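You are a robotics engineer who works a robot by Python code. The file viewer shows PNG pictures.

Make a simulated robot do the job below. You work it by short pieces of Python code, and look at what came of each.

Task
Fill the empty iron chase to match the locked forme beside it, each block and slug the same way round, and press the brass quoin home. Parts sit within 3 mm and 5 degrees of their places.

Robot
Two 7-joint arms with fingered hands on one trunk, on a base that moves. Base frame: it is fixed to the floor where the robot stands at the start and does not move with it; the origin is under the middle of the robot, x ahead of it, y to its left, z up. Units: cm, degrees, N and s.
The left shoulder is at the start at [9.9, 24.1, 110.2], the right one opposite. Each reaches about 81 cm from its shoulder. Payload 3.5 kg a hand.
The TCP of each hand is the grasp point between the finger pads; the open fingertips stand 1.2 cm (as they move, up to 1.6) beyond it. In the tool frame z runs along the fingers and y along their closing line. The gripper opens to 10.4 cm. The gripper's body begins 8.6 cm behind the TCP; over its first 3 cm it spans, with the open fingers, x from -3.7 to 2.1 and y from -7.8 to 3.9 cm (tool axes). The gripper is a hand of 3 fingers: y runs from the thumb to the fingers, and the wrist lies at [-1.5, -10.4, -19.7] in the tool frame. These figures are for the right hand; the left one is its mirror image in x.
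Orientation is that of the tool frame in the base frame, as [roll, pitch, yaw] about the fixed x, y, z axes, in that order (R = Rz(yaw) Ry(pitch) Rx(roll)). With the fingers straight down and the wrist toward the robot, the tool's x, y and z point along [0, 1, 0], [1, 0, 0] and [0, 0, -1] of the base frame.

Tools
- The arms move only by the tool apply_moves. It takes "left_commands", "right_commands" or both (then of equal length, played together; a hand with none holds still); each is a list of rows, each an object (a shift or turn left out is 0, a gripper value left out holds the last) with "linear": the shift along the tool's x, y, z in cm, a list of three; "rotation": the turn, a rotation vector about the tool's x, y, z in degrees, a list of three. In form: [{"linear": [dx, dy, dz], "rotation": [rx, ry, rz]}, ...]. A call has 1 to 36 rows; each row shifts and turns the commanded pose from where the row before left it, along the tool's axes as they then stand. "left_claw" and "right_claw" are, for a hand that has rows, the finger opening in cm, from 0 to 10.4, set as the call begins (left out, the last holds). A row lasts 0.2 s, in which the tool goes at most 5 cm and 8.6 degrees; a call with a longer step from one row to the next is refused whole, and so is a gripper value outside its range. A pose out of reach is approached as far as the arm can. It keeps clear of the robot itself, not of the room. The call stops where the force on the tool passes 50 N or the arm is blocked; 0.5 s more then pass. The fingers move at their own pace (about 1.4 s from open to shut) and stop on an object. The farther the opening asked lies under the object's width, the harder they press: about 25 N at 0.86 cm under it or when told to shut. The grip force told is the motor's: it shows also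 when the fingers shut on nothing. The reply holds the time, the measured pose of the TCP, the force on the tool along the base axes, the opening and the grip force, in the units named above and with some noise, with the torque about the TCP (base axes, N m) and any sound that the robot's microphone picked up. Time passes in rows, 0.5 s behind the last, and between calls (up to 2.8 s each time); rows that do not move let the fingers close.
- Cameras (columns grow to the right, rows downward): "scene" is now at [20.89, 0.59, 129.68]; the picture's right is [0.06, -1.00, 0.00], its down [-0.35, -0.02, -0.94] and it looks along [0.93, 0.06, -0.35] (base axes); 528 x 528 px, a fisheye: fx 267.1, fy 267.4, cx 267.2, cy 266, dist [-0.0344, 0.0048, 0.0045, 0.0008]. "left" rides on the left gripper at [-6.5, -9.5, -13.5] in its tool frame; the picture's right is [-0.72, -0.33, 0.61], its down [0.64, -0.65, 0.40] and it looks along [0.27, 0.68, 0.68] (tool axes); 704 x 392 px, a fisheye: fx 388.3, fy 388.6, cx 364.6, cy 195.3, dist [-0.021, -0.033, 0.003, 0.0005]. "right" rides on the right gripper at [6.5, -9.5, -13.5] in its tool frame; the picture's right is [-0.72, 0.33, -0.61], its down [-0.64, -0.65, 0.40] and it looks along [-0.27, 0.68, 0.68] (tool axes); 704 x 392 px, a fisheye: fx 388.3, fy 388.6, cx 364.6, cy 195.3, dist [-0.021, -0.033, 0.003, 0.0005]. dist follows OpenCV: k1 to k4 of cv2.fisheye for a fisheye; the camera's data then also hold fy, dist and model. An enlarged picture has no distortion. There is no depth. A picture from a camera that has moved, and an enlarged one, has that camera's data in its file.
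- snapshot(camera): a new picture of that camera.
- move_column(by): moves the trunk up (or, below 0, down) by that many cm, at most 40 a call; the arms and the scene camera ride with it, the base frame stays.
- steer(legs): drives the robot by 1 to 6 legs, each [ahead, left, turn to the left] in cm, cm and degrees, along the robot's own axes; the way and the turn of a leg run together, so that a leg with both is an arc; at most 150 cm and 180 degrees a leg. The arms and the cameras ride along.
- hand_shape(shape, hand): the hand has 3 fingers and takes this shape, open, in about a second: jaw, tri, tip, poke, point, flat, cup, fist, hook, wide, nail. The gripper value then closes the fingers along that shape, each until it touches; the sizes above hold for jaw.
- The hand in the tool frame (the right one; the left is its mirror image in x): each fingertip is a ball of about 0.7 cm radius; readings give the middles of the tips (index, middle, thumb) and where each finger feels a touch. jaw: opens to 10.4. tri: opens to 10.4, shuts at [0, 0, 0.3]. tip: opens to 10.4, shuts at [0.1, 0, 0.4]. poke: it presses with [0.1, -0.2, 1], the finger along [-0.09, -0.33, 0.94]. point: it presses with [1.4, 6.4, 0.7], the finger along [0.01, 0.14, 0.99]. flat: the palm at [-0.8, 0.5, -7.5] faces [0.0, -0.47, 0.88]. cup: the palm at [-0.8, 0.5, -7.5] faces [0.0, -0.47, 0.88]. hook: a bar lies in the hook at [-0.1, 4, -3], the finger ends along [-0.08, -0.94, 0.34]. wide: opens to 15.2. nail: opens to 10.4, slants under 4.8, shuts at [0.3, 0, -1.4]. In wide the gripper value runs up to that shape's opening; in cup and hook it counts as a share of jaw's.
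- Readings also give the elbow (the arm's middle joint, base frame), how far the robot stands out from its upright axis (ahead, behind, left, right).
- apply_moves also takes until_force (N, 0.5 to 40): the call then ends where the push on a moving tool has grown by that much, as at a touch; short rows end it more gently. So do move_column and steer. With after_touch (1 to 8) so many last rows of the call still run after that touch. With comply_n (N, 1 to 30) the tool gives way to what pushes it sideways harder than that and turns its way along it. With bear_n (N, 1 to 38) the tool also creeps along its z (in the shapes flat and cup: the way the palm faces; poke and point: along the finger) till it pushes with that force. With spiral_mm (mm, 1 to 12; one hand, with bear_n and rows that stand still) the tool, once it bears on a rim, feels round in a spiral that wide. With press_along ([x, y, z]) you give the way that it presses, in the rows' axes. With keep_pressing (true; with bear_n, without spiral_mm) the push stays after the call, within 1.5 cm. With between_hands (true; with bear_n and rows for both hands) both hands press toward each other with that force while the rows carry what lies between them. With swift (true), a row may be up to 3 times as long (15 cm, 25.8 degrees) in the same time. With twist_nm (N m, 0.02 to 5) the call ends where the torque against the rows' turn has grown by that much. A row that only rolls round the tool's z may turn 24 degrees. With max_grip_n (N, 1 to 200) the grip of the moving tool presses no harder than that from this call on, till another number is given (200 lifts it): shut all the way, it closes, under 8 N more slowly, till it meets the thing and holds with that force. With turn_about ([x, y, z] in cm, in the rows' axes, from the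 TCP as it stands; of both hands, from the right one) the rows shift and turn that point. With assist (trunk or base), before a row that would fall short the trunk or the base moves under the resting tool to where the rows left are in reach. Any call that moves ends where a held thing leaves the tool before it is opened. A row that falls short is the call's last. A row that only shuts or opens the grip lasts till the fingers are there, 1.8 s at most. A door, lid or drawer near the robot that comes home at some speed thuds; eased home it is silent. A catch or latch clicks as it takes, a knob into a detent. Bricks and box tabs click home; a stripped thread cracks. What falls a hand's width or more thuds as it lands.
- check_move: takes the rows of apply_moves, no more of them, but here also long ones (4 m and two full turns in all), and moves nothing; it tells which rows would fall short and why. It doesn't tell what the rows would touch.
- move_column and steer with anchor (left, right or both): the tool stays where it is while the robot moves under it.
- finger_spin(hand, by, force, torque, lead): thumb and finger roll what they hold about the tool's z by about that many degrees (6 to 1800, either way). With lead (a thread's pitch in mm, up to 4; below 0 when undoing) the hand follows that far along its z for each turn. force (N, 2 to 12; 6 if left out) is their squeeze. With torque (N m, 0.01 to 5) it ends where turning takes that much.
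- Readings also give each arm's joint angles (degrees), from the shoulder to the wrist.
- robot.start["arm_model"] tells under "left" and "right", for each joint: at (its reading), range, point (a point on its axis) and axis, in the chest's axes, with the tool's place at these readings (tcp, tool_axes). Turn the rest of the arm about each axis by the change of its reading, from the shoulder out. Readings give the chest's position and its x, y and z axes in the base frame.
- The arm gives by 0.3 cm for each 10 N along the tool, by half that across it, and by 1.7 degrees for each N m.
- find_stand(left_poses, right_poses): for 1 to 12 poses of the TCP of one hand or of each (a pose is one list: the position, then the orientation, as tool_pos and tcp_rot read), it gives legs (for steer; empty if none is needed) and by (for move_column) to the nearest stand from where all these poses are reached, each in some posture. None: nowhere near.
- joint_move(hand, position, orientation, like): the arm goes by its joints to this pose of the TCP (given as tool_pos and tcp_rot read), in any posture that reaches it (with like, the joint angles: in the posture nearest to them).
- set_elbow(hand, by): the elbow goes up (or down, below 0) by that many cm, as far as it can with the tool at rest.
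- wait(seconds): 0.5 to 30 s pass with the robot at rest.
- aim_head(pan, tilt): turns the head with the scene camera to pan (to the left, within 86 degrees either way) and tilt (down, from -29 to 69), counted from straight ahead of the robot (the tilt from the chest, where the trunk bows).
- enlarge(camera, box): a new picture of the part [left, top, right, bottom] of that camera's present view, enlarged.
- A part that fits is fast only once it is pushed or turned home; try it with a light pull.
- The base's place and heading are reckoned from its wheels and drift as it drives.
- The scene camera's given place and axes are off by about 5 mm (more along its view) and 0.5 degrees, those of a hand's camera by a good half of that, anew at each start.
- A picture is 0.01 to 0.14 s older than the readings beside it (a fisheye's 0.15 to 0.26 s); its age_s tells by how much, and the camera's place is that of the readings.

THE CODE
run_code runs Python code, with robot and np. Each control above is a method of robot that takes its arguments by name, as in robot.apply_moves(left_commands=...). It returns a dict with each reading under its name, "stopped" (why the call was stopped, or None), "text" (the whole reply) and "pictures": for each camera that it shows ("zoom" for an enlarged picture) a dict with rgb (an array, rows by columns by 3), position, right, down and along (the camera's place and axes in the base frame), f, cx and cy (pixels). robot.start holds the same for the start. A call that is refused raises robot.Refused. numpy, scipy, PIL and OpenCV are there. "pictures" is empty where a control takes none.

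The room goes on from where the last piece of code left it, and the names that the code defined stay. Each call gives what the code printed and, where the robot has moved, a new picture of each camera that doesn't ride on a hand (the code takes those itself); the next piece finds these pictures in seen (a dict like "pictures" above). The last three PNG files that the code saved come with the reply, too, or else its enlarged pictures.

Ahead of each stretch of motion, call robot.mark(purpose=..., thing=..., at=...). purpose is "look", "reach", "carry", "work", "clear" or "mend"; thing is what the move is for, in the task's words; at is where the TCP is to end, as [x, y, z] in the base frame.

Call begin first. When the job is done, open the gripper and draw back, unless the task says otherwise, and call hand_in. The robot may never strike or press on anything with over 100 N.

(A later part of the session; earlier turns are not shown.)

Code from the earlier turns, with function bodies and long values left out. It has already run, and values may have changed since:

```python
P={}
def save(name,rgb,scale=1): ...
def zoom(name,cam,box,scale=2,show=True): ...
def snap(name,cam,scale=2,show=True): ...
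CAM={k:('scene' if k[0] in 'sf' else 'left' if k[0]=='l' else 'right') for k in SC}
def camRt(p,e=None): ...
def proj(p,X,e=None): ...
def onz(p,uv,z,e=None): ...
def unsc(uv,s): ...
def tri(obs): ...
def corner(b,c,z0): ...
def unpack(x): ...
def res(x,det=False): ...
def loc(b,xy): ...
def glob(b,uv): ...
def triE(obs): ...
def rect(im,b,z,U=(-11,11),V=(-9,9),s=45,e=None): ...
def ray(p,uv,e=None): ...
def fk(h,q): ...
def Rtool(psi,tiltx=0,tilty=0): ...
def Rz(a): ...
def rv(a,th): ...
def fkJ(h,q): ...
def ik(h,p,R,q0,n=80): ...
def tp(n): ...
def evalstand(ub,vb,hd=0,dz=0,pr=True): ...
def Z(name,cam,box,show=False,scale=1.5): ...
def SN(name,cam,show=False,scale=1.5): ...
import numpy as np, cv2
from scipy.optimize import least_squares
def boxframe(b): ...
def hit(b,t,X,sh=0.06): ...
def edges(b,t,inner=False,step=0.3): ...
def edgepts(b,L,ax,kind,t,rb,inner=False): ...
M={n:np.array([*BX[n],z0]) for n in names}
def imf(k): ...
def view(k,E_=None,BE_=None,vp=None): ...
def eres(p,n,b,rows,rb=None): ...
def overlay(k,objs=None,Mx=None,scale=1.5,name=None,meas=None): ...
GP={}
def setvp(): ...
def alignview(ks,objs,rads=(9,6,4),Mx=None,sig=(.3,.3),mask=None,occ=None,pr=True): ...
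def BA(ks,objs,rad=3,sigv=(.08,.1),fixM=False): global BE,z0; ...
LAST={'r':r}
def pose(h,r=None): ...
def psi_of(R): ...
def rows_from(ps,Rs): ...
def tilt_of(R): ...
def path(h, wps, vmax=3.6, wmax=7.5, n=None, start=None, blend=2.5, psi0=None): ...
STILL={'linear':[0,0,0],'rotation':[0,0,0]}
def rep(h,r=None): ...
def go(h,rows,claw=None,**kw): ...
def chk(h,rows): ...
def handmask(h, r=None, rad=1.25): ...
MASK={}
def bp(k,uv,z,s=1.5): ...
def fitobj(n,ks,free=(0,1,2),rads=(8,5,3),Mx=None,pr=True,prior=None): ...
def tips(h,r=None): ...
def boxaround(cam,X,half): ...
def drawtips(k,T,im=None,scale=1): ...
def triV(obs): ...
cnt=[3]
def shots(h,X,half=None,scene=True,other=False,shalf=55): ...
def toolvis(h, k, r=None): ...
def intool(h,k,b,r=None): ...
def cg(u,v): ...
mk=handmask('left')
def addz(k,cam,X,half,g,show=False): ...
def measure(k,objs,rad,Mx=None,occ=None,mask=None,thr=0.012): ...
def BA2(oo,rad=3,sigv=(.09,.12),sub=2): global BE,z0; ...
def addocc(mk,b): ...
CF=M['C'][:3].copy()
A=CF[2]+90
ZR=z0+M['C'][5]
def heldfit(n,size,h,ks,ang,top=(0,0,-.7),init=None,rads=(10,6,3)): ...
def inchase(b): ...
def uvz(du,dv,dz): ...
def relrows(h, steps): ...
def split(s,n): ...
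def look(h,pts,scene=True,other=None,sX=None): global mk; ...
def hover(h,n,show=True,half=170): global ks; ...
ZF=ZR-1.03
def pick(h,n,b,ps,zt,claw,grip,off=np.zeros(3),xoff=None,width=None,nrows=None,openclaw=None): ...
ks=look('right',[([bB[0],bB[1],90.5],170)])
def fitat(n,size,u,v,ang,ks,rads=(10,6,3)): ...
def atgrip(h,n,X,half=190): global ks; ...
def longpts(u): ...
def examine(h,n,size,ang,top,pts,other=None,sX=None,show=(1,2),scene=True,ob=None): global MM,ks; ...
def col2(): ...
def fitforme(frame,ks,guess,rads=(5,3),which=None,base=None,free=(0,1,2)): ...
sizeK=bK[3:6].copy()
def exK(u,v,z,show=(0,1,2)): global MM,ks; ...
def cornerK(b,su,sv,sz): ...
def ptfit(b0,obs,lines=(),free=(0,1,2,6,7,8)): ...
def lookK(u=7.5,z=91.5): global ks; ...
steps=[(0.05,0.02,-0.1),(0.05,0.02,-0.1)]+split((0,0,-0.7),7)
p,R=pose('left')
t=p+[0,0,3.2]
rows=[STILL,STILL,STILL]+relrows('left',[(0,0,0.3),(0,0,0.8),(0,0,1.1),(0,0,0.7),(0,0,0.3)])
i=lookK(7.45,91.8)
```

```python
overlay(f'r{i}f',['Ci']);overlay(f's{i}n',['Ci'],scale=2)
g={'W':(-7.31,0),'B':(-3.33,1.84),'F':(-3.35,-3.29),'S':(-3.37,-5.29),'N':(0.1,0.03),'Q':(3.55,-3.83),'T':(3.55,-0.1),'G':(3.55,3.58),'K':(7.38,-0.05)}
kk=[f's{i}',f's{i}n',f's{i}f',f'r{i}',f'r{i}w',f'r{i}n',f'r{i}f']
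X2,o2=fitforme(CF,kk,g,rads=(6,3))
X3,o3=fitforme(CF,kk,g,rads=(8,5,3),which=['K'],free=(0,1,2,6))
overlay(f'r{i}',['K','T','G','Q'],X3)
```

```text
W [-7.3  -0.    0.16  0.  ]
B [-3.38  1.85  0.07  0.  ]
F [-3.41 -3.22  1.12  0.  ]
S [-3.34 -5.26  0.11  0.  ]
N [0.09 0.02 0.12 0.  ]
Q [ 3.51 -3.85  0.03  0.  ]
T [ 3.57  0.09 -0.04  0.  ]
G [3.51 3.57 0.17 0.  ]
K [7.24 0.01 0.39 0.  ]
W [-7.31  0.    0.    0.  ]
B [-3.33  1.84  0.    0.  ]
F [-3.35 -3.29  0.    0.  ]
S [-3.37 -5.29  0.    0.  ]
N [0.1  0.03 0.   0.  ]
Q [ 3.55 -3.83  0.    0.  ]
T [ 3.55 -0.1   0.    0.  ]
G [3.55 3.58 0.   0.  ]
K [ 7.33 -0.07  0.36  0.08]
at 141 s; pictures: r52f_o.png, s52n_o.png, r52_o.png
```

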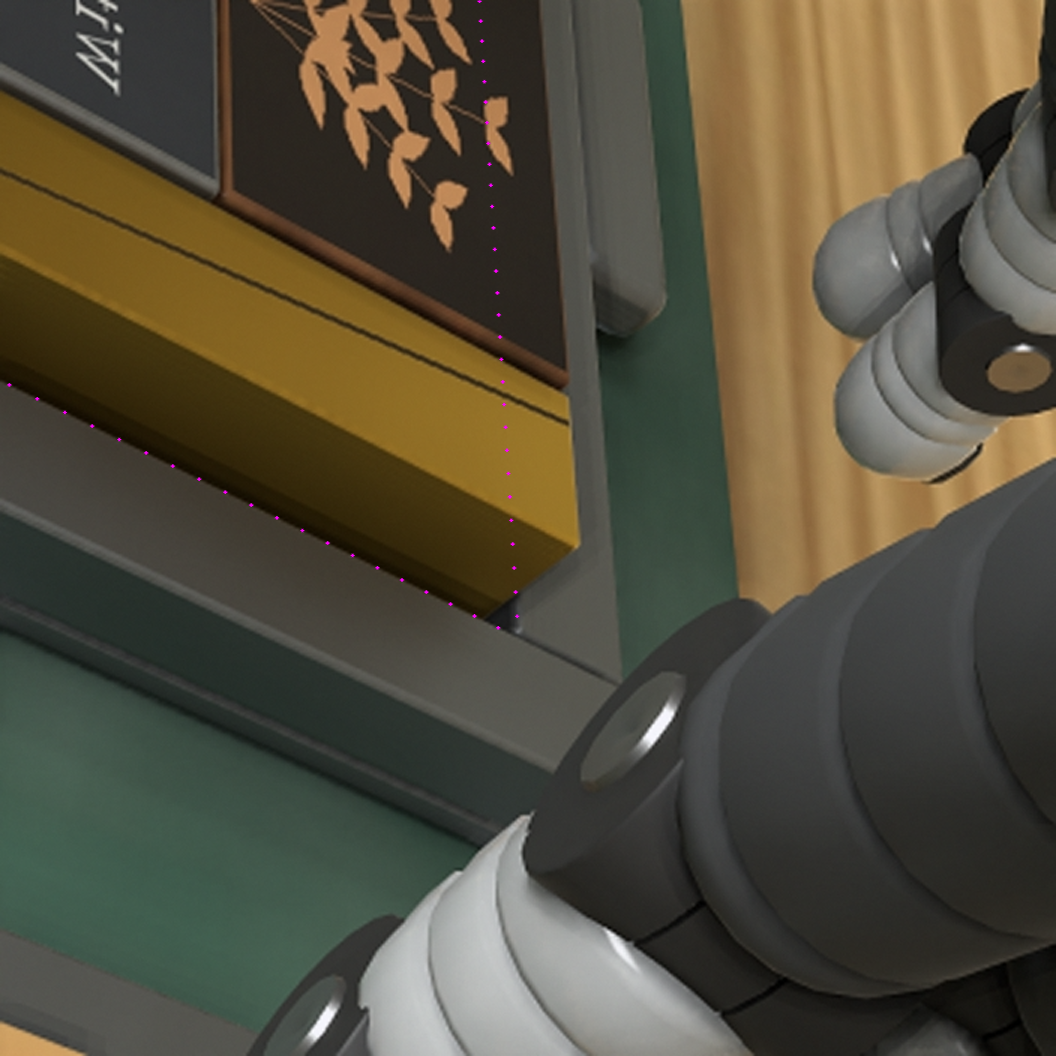

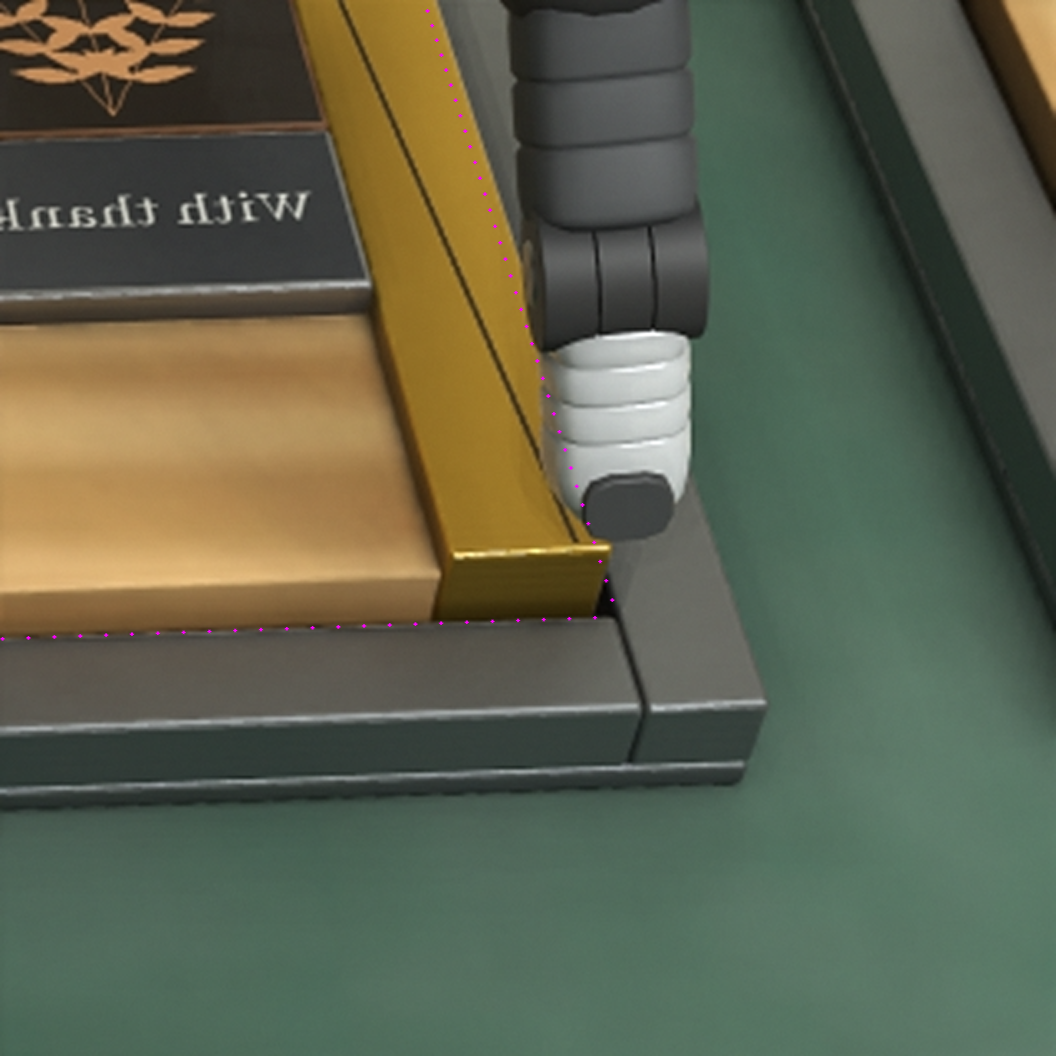

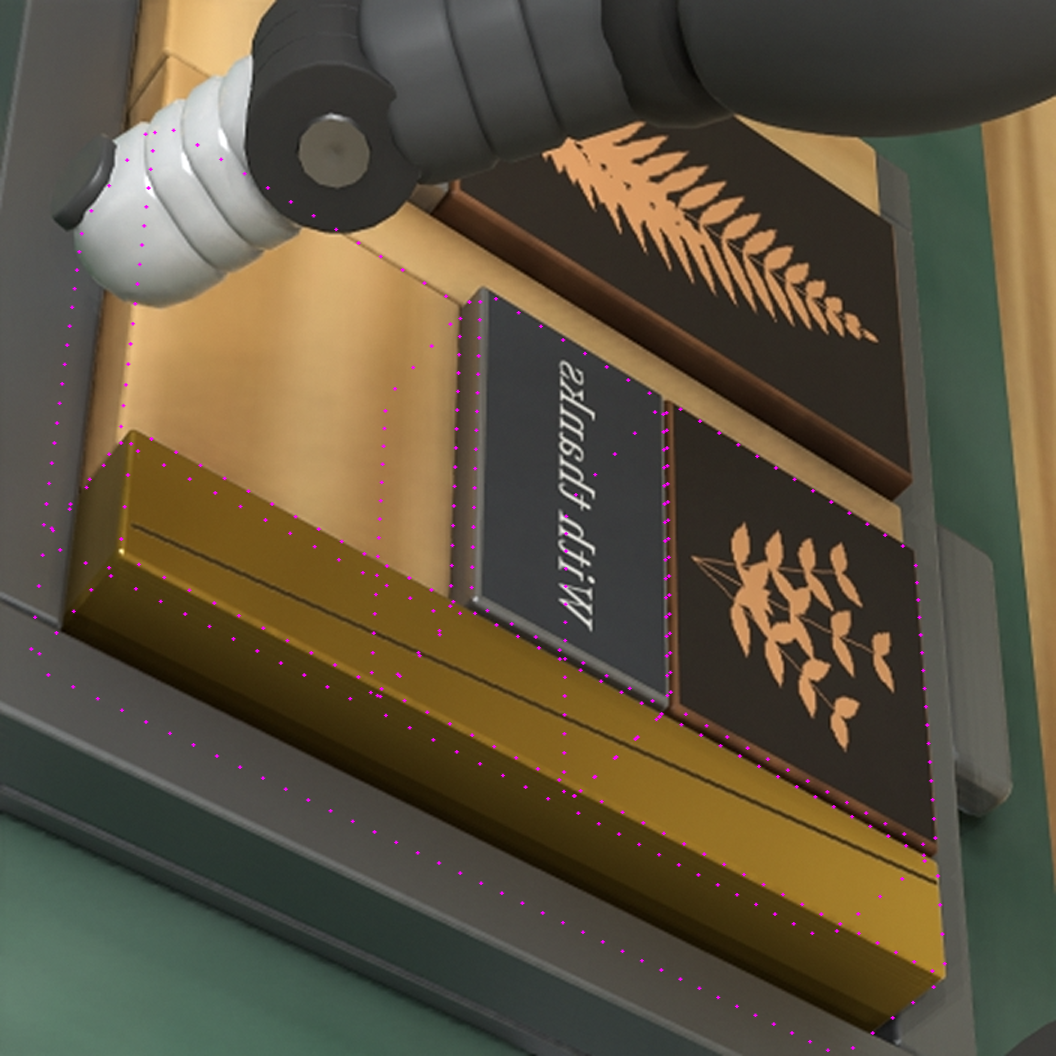

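```python
RF=M['R'][:3]
addz('sRn','scene',[*glob(RF,(7.4,-5)),91],22,f'scene{i}');addz('sRw','scene',[*glob(RF,(0,0)),91],60,f'scene{i}')
XR=dict(M);XR['Ci']=np.array([*RF,*M['Ci'][3:]]);XR['K']=np.array([*glob(RF,(7.5,0)),RF[2]+90,*sizeK,ZF])
overlay('sRn',['Ci','K'],XR,scale=2);overlay('sRw',['Ci','R'],XR,scale=2)
print([k for k in P])
```

```text
['forme0', 'L0', 'R0', 'sA', 'sB', 'sC', 'lA', 'lB', 'rA', 'rB', 'rC', 's1a', 's1b', 's1c', 'L1', 'R1', 'S1', 'l1a', 'l1b', 'l1c', 'r1a', 'r1b', 'r1c', 'L2', 'l2a', 'l2b', 's2', 'l2c', 's2b', 'r2a', 's3', 'l3a', 'r3a', 't1', 't2', 't3', 't4', 'l4', 's4', 'l5', 's5', 'l6', 's6', 'r6', 'l6a', 'l6b', 'l6c', 'l7a', 'l7b', 'l7c', 'l7d', 's7', 'r7', 'l8a', 'l8b', 'l8c', 'l8d', 's8', 'r8', 'l9a', 'l9b', 'l9c', 'l9d', 's9', 'r9', 'l10a', 's10', 'x', 'l11a', 'l11b', 's11', 'r11', 'l12a', 'l12b', 's12', 'r13a', 's13', 'r14a', 's14', 'l14', 'r15a', 's15', 'l15', 'r16a', 's16', 'r17a', 's17', 'r18a', 's18', 'l18', 'r19a', 's19', 'l19', 'r20a', 's20', 'l20', 'l21a', 's21', 'l22a', 'l22b', 's22', 'l23a', 'l23b', 's23', 'l24a', 'l24b', 's24', 'l25a', 'l25b', 'l25c', 'l25d', 's25', 'r25', 'l26a', 'l26b', 'l26c', 'l26d', 's26', 'r26', 'r26w', 'l27a', 'l27b', 'l27c', 'l27d', 's27', 'r27', 'r27w', 'l28a', 'l28b', 'l28c', 'l28d', 's28', 'r28', 'r28w', 'l29a', 'l29b', 'l29c', 'l29d', 's29', 'r29', 'r29w', 'l30a', 's30', 'l31a', 's31', 'l32a', 'l32b', 's32', 'r32', 'r32w', 'l33a', 'l33b', 's33', 'r33', 'r33w', 'l34a', 'l34b', 's34', 'r34', 'r34w', 'l35a', 's35', 'l36a', 's36', 'r36', 'r36w', 'l37a', 's37', 'r37', 'r37w', 'l38a', 's38', 'r38', 'r38w', 'l39a', 's39', 'l40a', 's40', 'l41a', 's41', 'r41', 'r41w', 'l42a', 's42', 'r42', 'r42w', 'l43a', 's43', 'r43', 'r43w', 'l44a', 's44', 'r44', 's44b', 'l45a', 's45', 'l46a', 'l46b', 's46', 'l47a', 'l47b',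 's47', 'l48a', 'l48b', 'l48c', 'l48d', 's48', 'r48', 'r48w', 'rn', 'sn', 'l49a', 's49', 'r49', 'r49w', 'r49n', 's49n', 's49f', 'r49f', 'l50a', 's50', 'r50', 'r50w', 'r50n', 's50n', 's50f', 'r50f', 'l51a', 's51', 'r51', 'r51w', 'r51n', 's51n', 's51f', 'r51f', 'l52a', 's52', 'r52', 'r52w', 'r52n', 's52n', 's52f', 'r52f', 'sRn', 'sRw']
at 141 s; pictures: sRn_o.png, sRw_o.png
```

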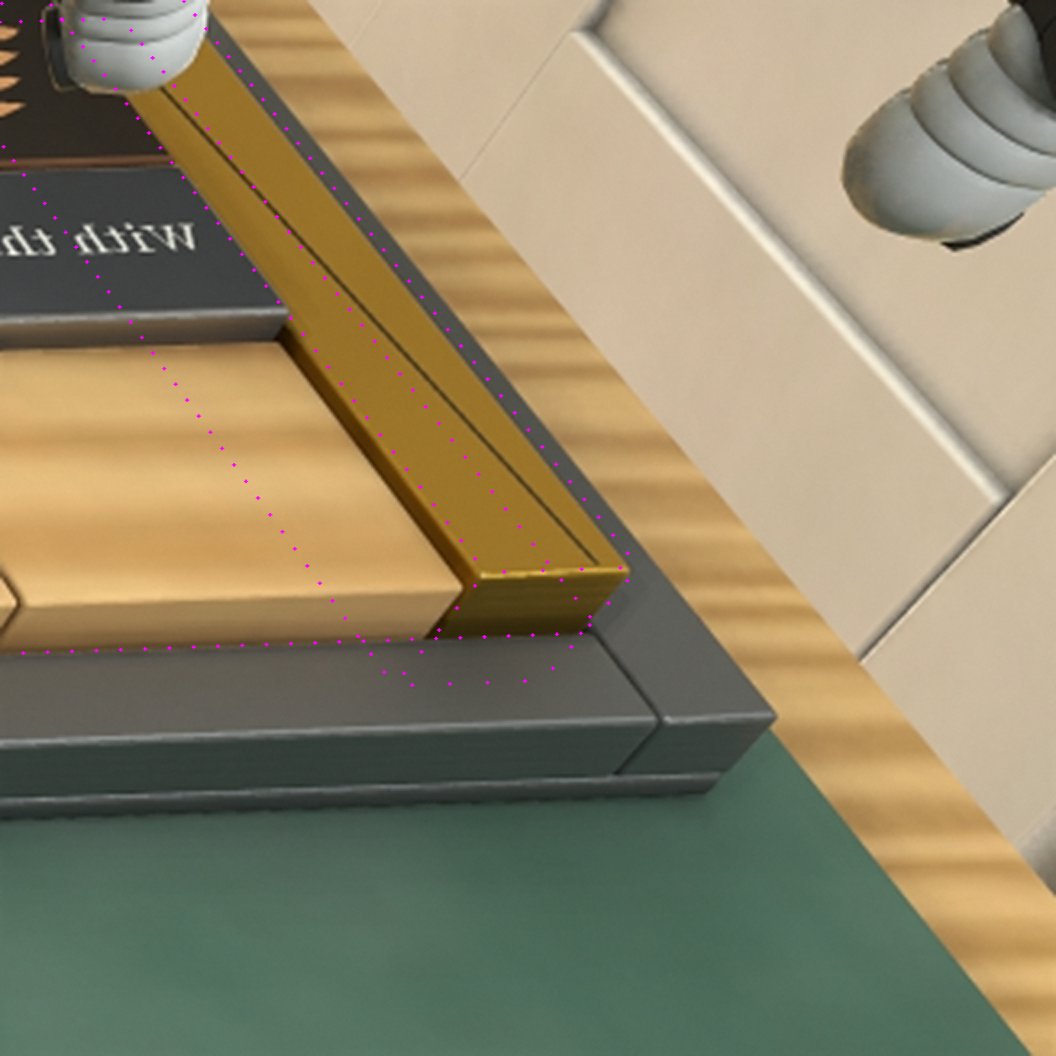

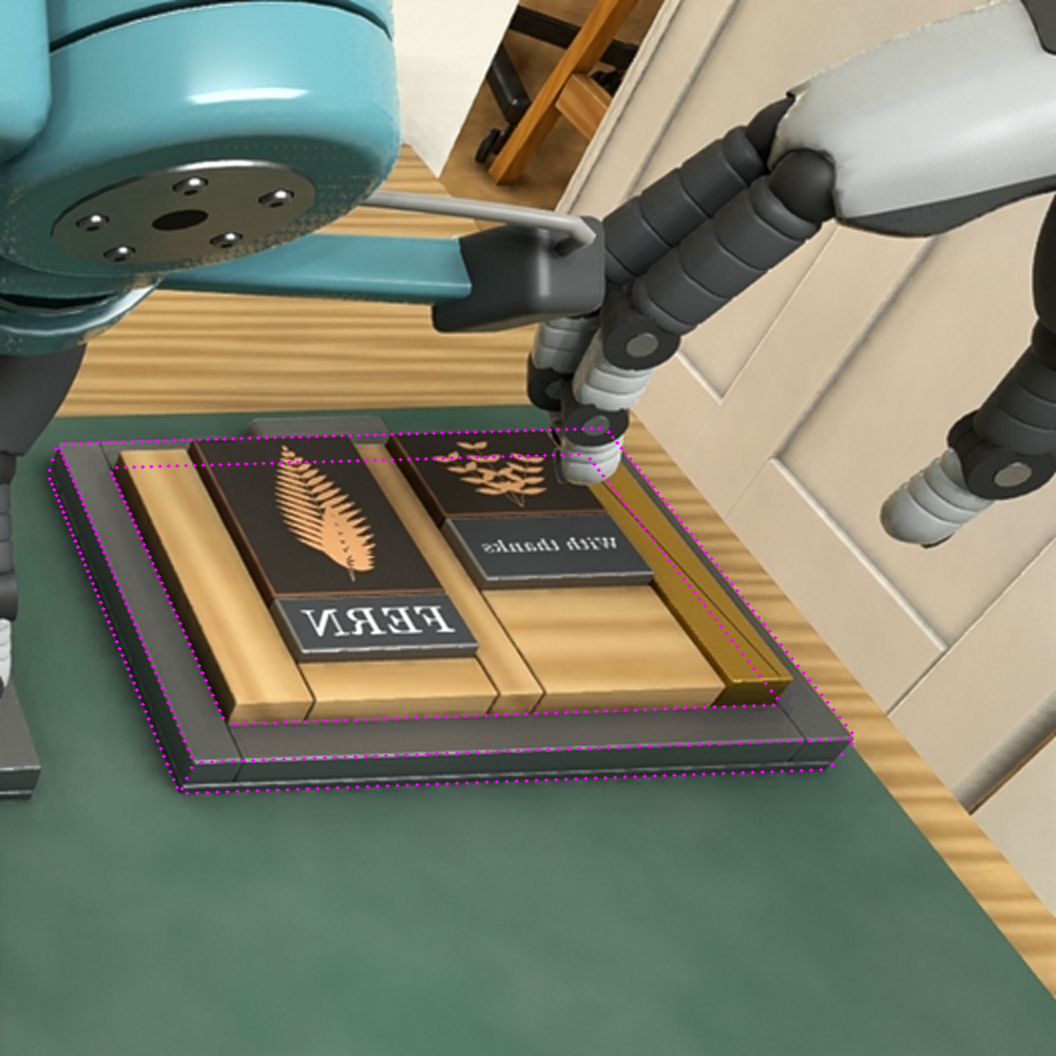

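```python
def tri(obs,frame=CF):
    def f(X):
        r=[]
        for k,sc,px in obs:
            p=view(k);r+=list((proj(p,X[None])[0]-((np.array(px)+.5)/sc-.5))*np.linalg.norm(X-p['position'])/p['f'])
        return r
    s=least_squares(f,np.array([*cg(7,0),91.5]));print(loc(frame,s.x).round(2),'h',(s.x[2]-ZF).round(2),s.fun.round(2));return s.x
def onz(k,sc,px,z,frame=CF):
    p=view(k);s=least_squares(lambda x: proj(p,np.array([[x[0],x[1],z]]))[0]-((np.array(px)+.5)/sc-.5),np.array(frame[:2]));return loc(frame,s.x).round(2)
tri([('s52n',2,(452,553)),('r52n',1.5,(595,401))]);tri([('s52n',2,(611,547)),('r52n',1.5,(578,559))])
tri([('s52',2,(626,367)),('r52f',1.5,(579,545))]);tri([('s52',2,(553,370)),('r52f',1.5,(569,393))])
print('Q corner');tri([('s52',2,(387,737)),('r52',1.5,(166,55))])
print('T corner');tri([('s52n',2,(371,283)),('r52',1.5,(474,599))])
print('ref',onz('sRn',2,(479,574),ZF+2.09,RF),onz('sRn',2,(628,569),ZF+2.09,RF),onz('sRn',2,(594,632),ZR,RF),onz('sRn',2,(463,585),ZF+1.85,RF))
print('mine',onz('s52n',2,(452,553),ZF+2.09),onz('s52n',2,(611,547),ZF+2.09),onz('s52n',2,(615,618),ZR),onz('s52n',2,(440,571),ZF+1.85))
```

```text
[ 6.41 -6.01] h 2.14 [ 0.    0.02  0.01 -0.  ]
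[ 8.28 -6.01] h 2.15 [ 0.    0.01  0.01 -0.  ]
[8.23 5.88] h 2.15 [-0. -0. -0.  0.]
[6.37 5.81] h 2.2 [-0.   -0.02 -0.02  0.01]
Q corner
[ 0.64 -6.41] h 2.48 [-0.03 -0.14 -0.12  0.03]
T corner
[ 6.3  -1.55] h 2.27 [ 0.    0.01  0.01 -0.  ]
ref [ 6.42 -6.01] [ 8.29 -6.01] [ 8.46 -6.08] [ 6.38 -5.96]
mine [ 6.43 -5.94] [ 8.31 -5.94] [ 8.54 -6.11] [ 6.32 -6.  ]
at 141 s; pictures: none, as the robot has not moved
```

```python
Rt=Rtool(A);tipL=np.array([-0.1,-0.2,1.0])
t=np.array([*cg(7.45,-0.05),ZF+2.15])-Rt@tipL
robot.mark(purpose='reach',thing='brass quoin',at=[float(x) for x in t])
r=robot.hand_shape(shape='poke',hand='left');LAST['r']=r;rep('left')
p,R=pose('left');print(t,loc(CF,tips('left')[0]),tips('left'))
rows=path('left',[[t[0],t[1],92.0,A],[t[0],t[1],t[2]-0.5,A]],vmax=0.5,n=11,blend=0.8)
r=go('left',rows,until_force=4)
i=lookK(7.4,91.8)
overlay(f's{i}',['Ci'],scale=2);overlay(f'r{i}',['Ci'])
```

```text
left t 142.3 stop None pos [72.71 -3.47 94.42] psi 20.4 tilt [-0.7 -0.4] F [-0.7, -0.2, 0.6] T [0.01, 0.0, 0.0] open 0.0 grip 0.1 
  tips [[-0.17, 0.51, 0.41], [0.92, -0.31, -4.48], [-1.14, 0.07, -3.74]] q [109.4, -1.1, -90.4, 80.4, 58.9, -90.5, 90.0]
[73.05815953 -3.54689964 92.65833244] [7.33078122 0.36558191] [[73.25291125 -3.45247142 94.01745792]
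 [72.0365944  -2.70556145 98.88934655]
 [73.12103881 -4.50552789 98.16844355]]
left t 144.8 stop stopped in row 10 (left hand): the force on the tool changed by as much as was asked; the commanded pose now lies on the row's line, as far along as the tool got pos [73.09 -3.66 92.71] psi 20.4 tilt [-0.2 -0.2] F [0.2, -0.3, 2.4] T [0.04, 0.0, 0.01] open 0.0 grip 0.1 
  tips [[-0.23, 0.12, 0.34], [0.89, -0.36, -4.71], [-0.63, -0.3, -4.14]] q [107.5, -1.6, -91.2, 79.2, 57.6, -89.2, 89.9]
  | left_touch: [[-0.46, 0.38, 1.14], -, -]
  | left joints allow a turn about the tool's z of: [120.0, -40.0]
  | heard: snap
  | stopped in row 10 (left hand): the force on the tool changed by as much as was asked; the commanded pose now lies on the row's line, as far along as the tool got
scene53 [ 0.31  0.08  0.26 -0.16  0.25 -0.05] 886 0.24
right53 [-0.15  0.18 -0.05 -0.09  0.01 -0.16] 1209 0.22
at 145 s; pictures: scene, s53_o.png, r53_o.png
```

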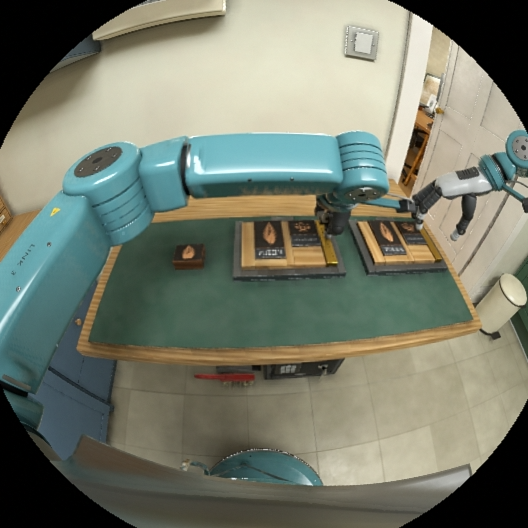

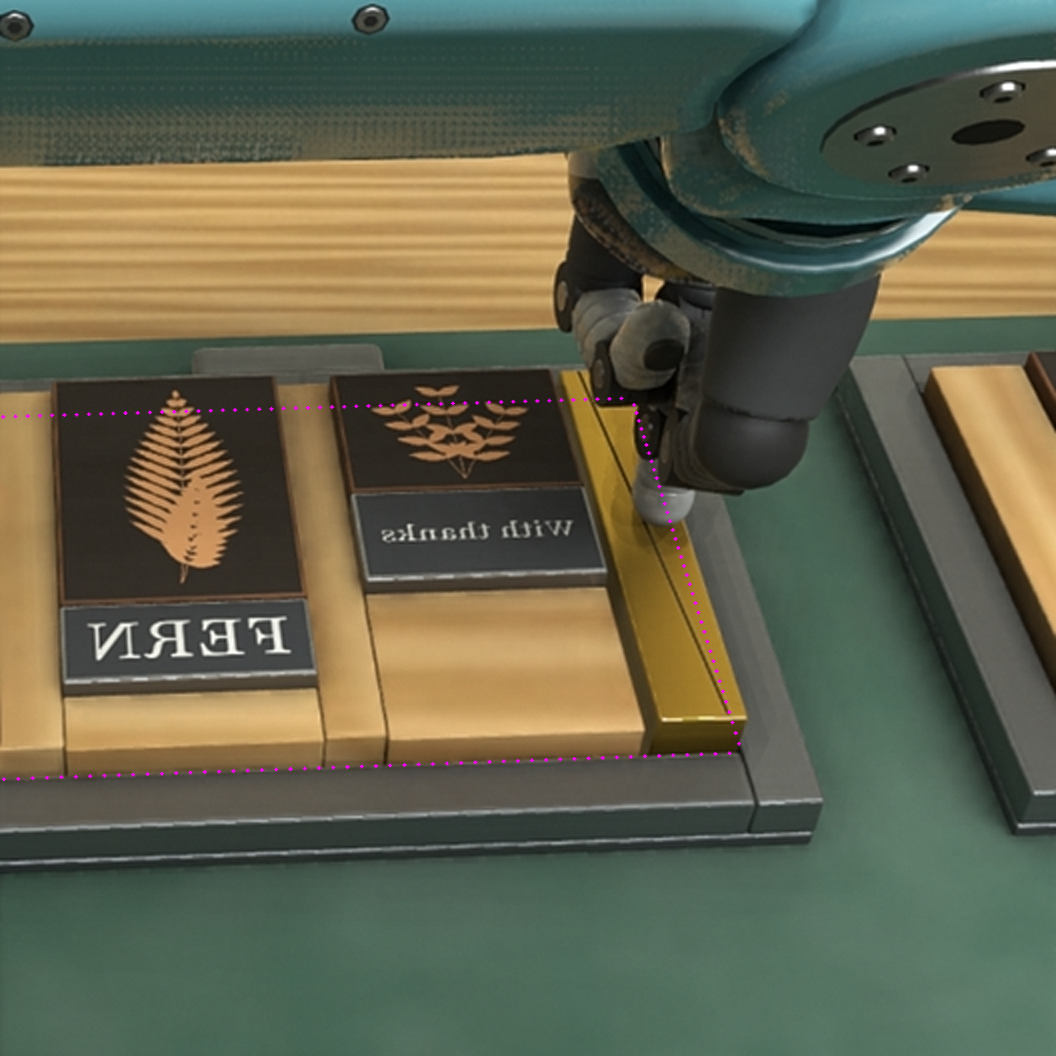

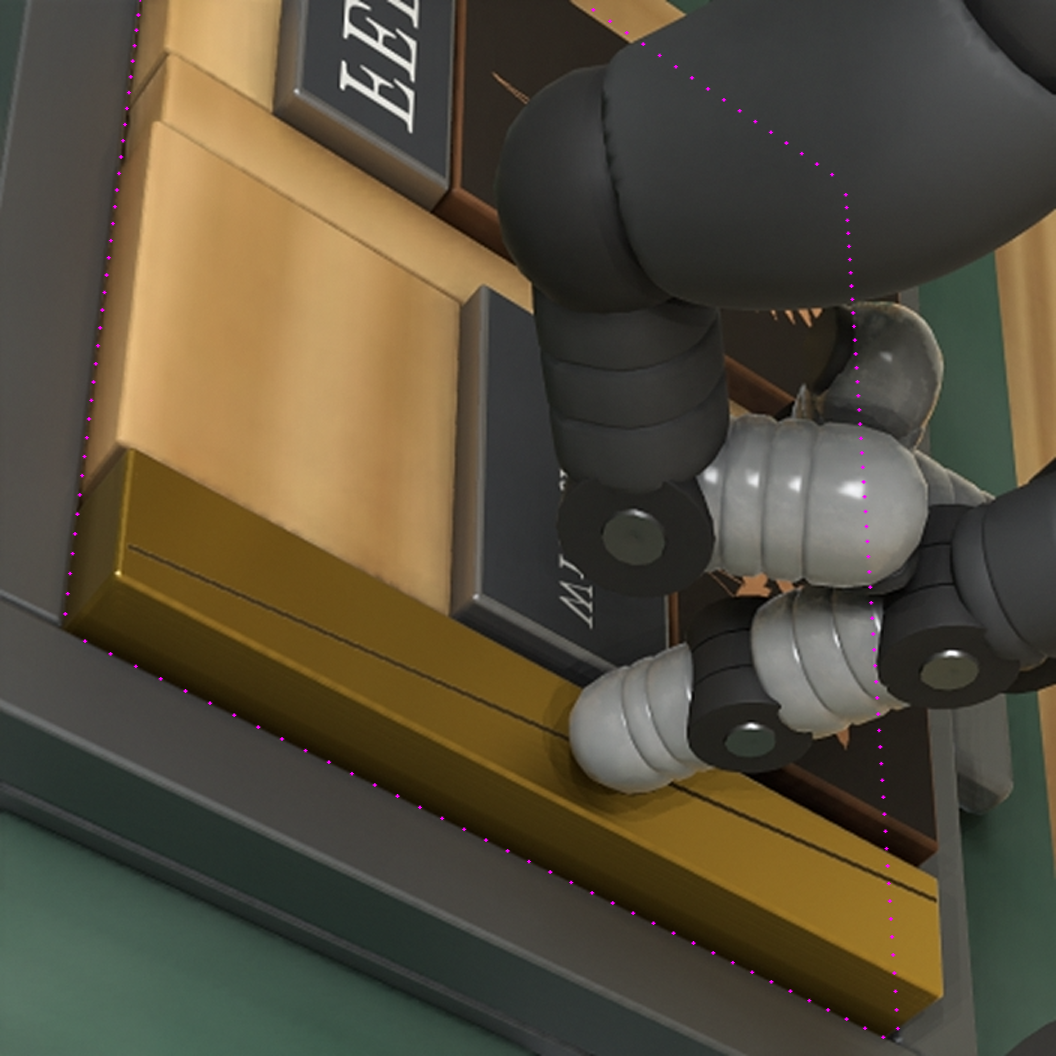

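```python
for n in ('rW','rB','rS'): M.pop(n,None)
kk=[k for k in ks if CAM[k]=='scene'];addz(f's{i}R','scene',[*glob(RF,(0,0)),91],60,f'scene{i}');kk.append(f's{i}R')
alignview(kk,['C','Ci','R','D'],rads=(5,3,2),sig=(.1,.08));alignview([k for k in ks if CAM[k]=='right'],['C','Ci','R'],rads=(4,3,2),sig=(.1,.08))
overlay(f's{i}n',['Ci','C'],scale=2);overlay(f'r{i}n',['Ci','C']);overlay(f'r{i}f',['Ci','C'])
```

```text
scene53 [ 0.29 -0.01 -0.45 -0.07  0.45 -0.21] 1003 0.15
right53 [ 0.01  0.16 -0.15 -0.04  0.22 -0.01] 840 0.16
at 145 s; pictures: s53n_o.png, r53n_o.png, r53f_o.png
```

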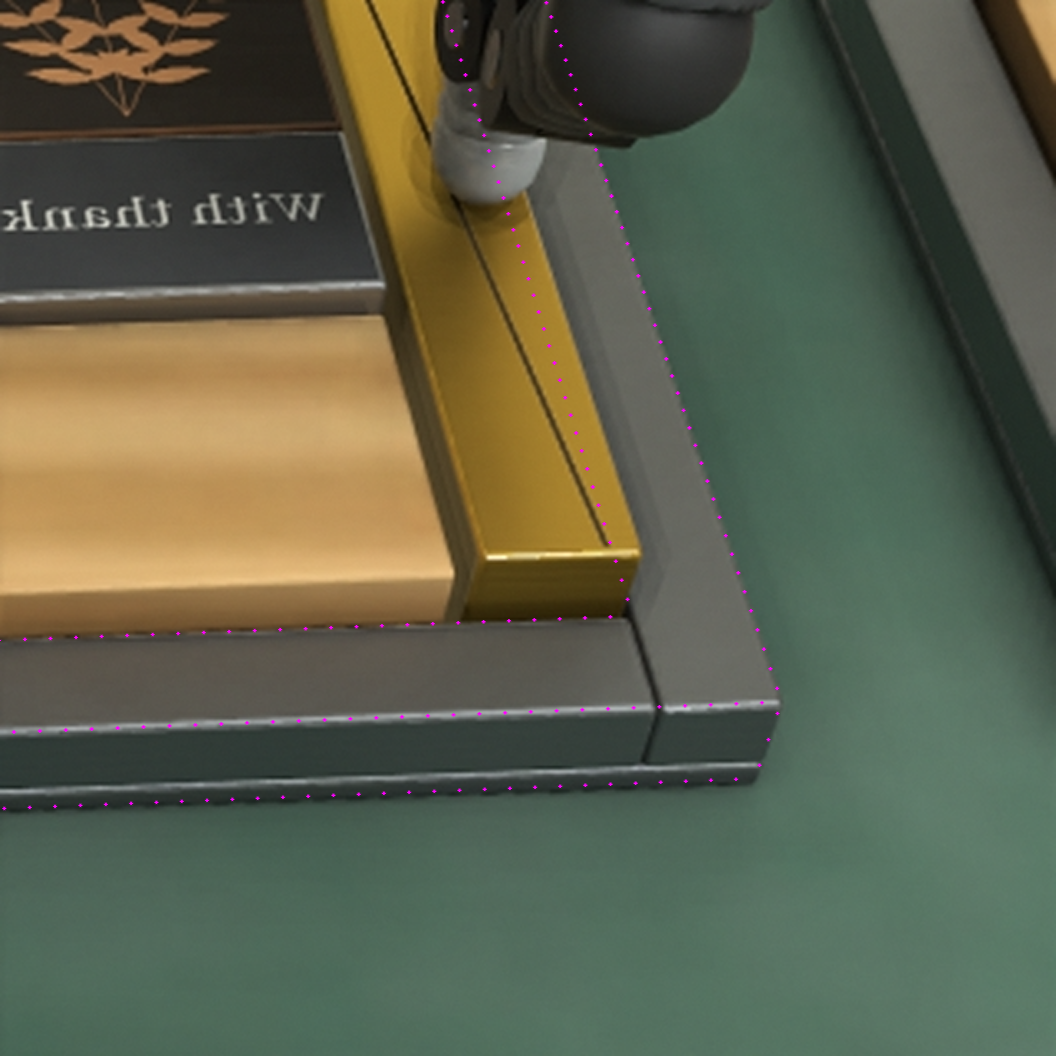

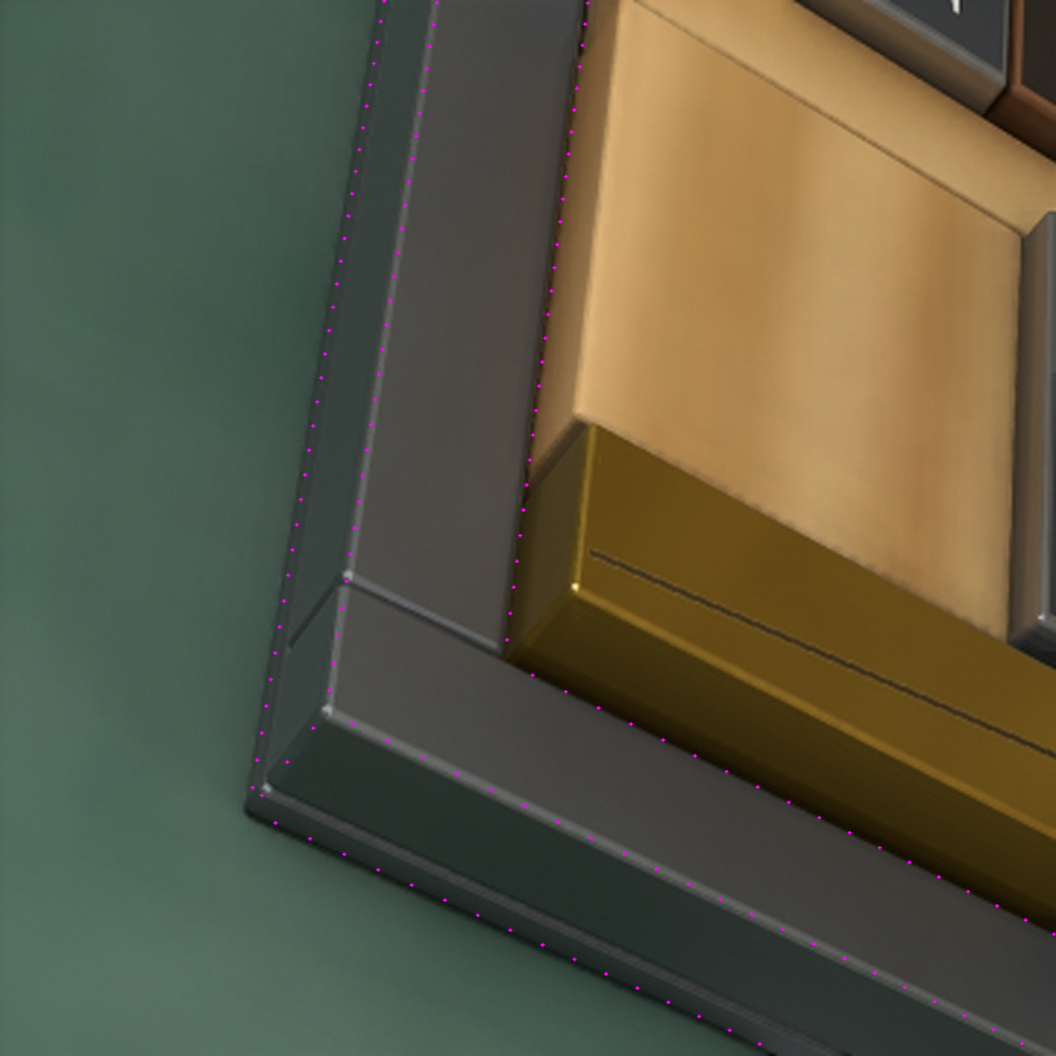

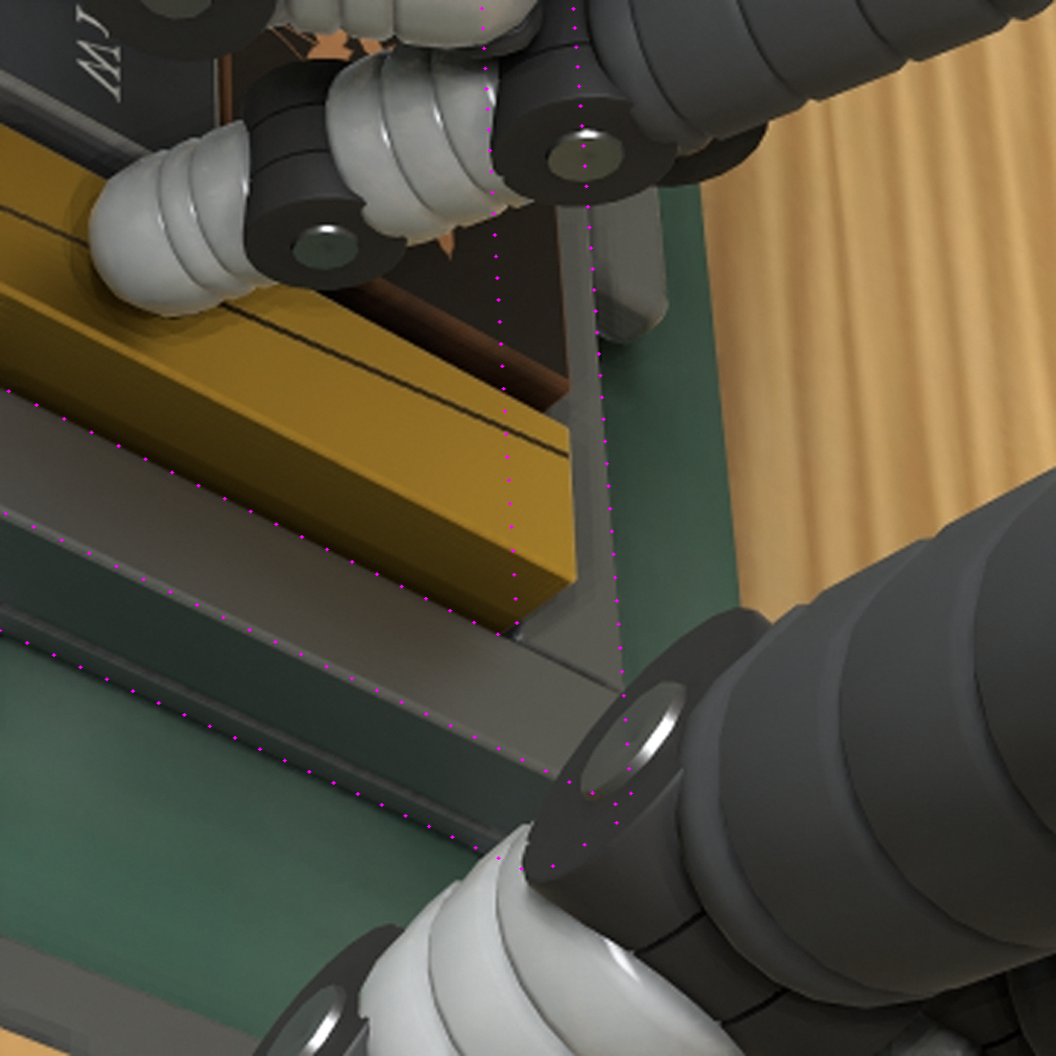

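```python
def rect(k,frame,z,s=50,U=10.5,V=8):
    p=view(k);uu,vv=np.meshgrid(np.arange(-U*s,U*s)/s,-np.arange(-V*s,V*s)/s)
    t=np.radians(frame[2]);X=np.stack([frame[0]+uu*np.cos(t)-vv*np.sin(t),frame[1]+uu*np.sin(t)+vv*np.cos(t),np.full_like(uu,z)],-1)
    q=proj(p,X.reshape(-1,3)).reshape(*uu.shape,2).astype(np.float32)
    return cv2.remap(np.asarray(P[k]['rgb']).astype(np.uint8),q[...,0],q[...,1],cv2.INTER_CUBIC)
M['Ri']=np.array([*RF,*M['Ci'][3:]])
for k,fr in (('cA',CF),('cR',RF)):
    addz(k,'scene',[*fr[:2],90.5],48,'g'+k);GP['g'+k]=np.zeros(6)
setvp()
M.pop('Ri')
alignview(['cA'],['C'],rads=(6,3,2),sig=(.05,.05));alignview(['cR'],['R'],rads=(6,3,2),sig=(.05,.05))
a=rect('cA',CF,ZR);b=rect('cR',RF,ZR)
a2=rect('cA',CF,ZF+2.27);b2=rect('cR',RF,ZF+2.27)
def match(a,b,u0,u1,v0,v1,s=50,U=10.5,V=8,m=25):
    x0,x1,y0,y1=int((u0+U)*s),int((u1+U)*s),int((V-v1)*s),int((V-v0)*s)
    ga=cv2.GaussianBlur(cv2.cvtColor(a,cv2.COLOR_RGB2GRAY).astype(np.float32),(0,0),1.5);gb=cv2.GaussianBlur(cv2.cvtColor(b,cv2.COLOR_RGB2GRAY).astype(np.float32),(0,0),1.5)
    R=cv2.matchTemplate(ga[y0-m:y1+m,x0-m:x1+m],gb[y0:y1,x0:x1],cv2.TM_CCOEFF_NORMED);y,x=np.unravel_index(R.argmax(),R.shape)
    def sub(v): return 0.5*(v[0]-v[2])/(v[0]-2*v[1]+v[2])
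    dx=sub(R[y,x-1:x+2]) if 0<x<2*m else 0;dy=sub(R[y-1:y+2,x]) if 0<y<2*m else 0
    return np.array([(x+dx-m)/s,-(y+dy-m)/s,R.max()]).round(3)
BOX={'B':(-5.5,-1.2,-1.5,5.3),'F':(-5.7,-1.0,-3.9,-2.4),'G':(1.5,5.6,1.9,5.4),'T':(1.3,6.0,-0.7,0.7)}
for n,bx in BOX.items(): print(n,match(a2,b2,*bx))
for n,bx in {'rimNL':(-9.9,-7.5,-7.3,-6.3),'rimNR':(7.5,9.9,-7.3,-6.3)}.items(): print(n,match(a,b,*bx,m=15))
save('ra',a2);save('rb',b2)
```

```text
gcA [ 0.    0.01 -0.66  0.05 -0.    0.56] 155 0.2
gcR [ 0.01 -0.    0.11 -0.04 -0.01  0.  ] 323 0.11
B [-0.2   -0.098  0.985]
F [-0.137 -0.132  0.953]
G [-0.208 -0.023  0.969]
T [-0.165 -0.025  0.907]
rimNL [ 0.3    0.004 -0.109]
rimNR [ 0.124  0.3   -0.407]
at 145 s; pictures: ra.png, rb.png
```

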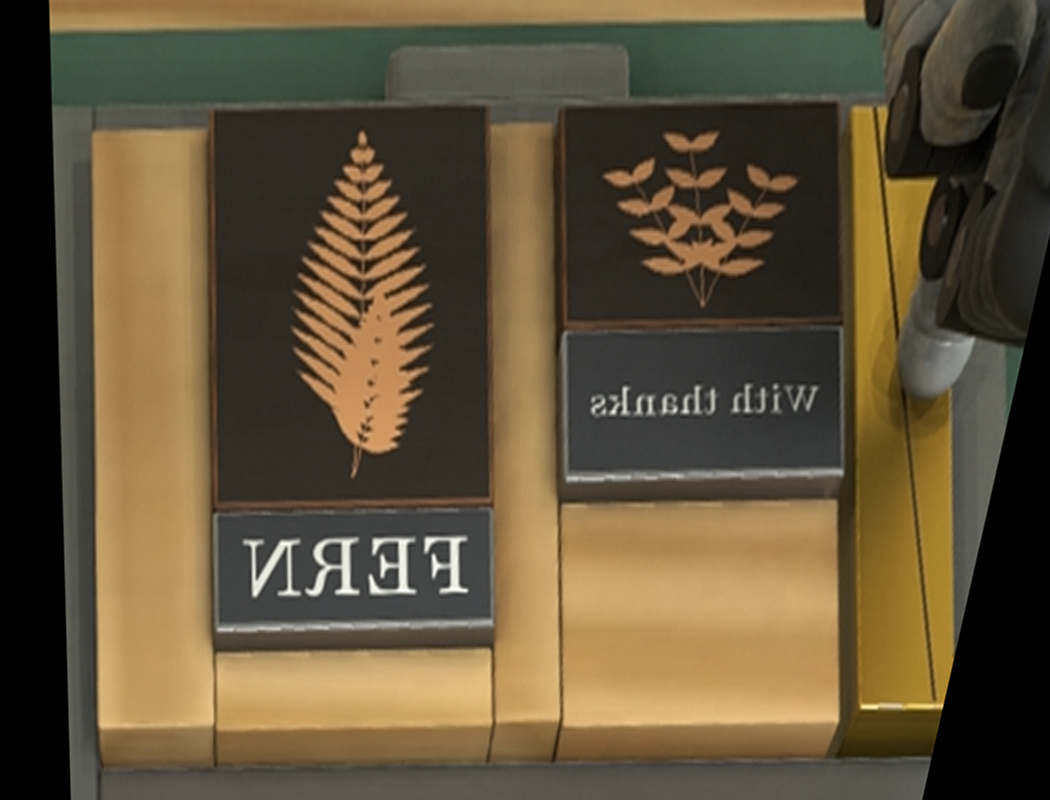

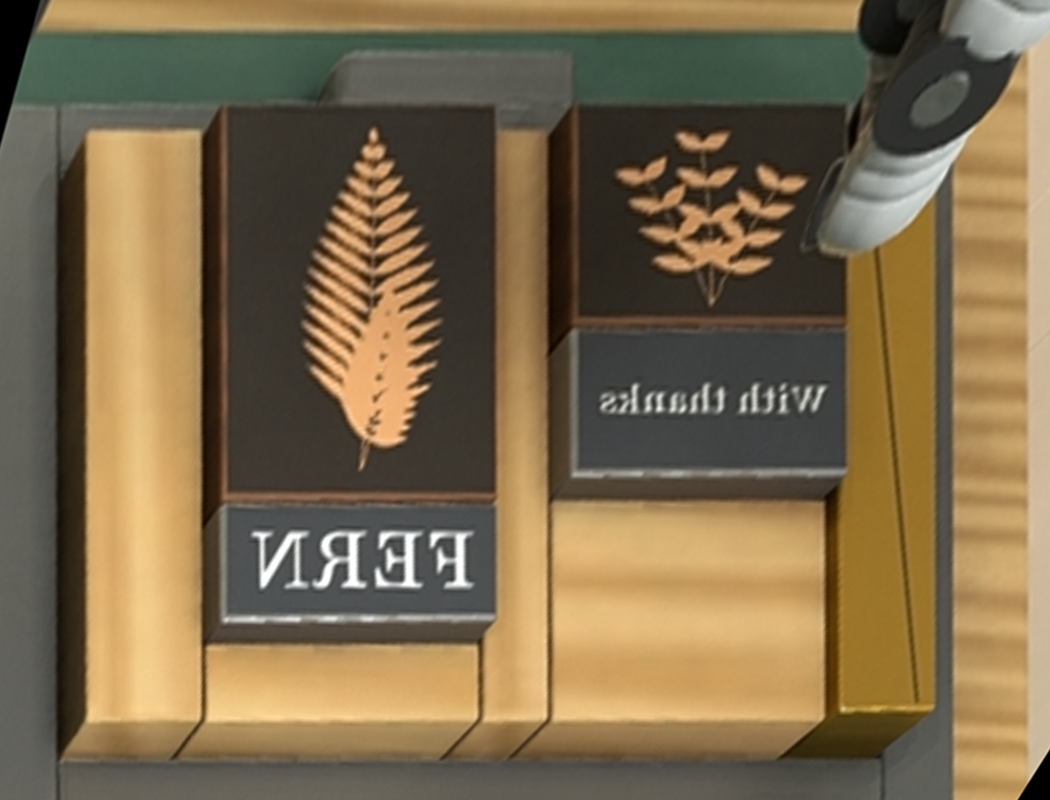

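```python
for k,fr in (('cA',CF),('cR',RF)):
    addz(k,'scene',[*glob(fr,(0,-1)),90.3],64,'g'+k);GP['g'+k]=np.zeros(6)
    for j,(u,v) in enumerate([(-7,-5),(7,-5),(-6,4),(6,4),(0,-5),(0,3)]): addz(k+str(j),'scene',[*glob(fr,(u,v)),90.3],30,'g'+k)
setvp()
MR={'C':np.array([*RF,*M['C'][3:]]),'Ci':np.array([*RF,*M['Ci'][3:]]),'Rin':M['Rin']}
MA={'C':M['C'],'Ci':M['Ci'],'Rin':np.array([*CF,*M['Rin'][3:]])}
for k,Mx in (('cA',MA),('cR',MR)):
    alignview([k]+[k+str(j) for j in range(6)],['C','Ci'],rads=(8,4,3),sig=(.04,.04),Mx=Mx)
a=rect('cA',CF,ZR);b=rect('cR',RF,ZR)
a2=rect('cA',CF,ZF+2.27);b2=rect('cR',RF,ZF+2.27)
for n,bx in BOX.items(): print(n,match(a2,b2,*bx))
for n,bx in {'rimNL':(-9.9,-7.5,-7.4,-6.3),'rimNR':(7.5,9.9,-7.4,-6.3)}.items(): print(n,match(a,b,*bx,m=15))
def grid(im,s=50,U=10.5,V=8):
    im=im.copy()
    for u in (-10.035,-8.56,8.56,10.035):
        for y in range(0,im.shape[0],12): cv2.circle(im,(int((u+U)*s*16),y*16),14,(255,0,255),-1,cv2.LINE_AA,4)
    for v in (-7.525,-6.05,6.05,7.525):
        for x in range(0,im.shape[1],12): cv2.circle(im,(x*16,int((V-v)*s*16)),14,(255,0,255),-1,cv2.LINE_AA,4)
    return im
save('ra',grid(a));save('rb',grid(b))
```

```text
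gcA [-0.16  0.55  0.2  -0.68 -0.23  0.16] 775 0.27
gcR [ 0.21  0.31 -0.29 -0.31  0.31 -0.01] 1343 0.23
B [-0.153 -0.032  0.99 ]
F [-0.141 -0.01   0.974]
G [-0.258 -0.029  0.975]
T [-0.258  0.005  0.931]
rimNL [0.022 0.114 0.903]
rimNR [-0.024  0.263  0.921]
at 145 s; pictures: ra.png, rb.png
```

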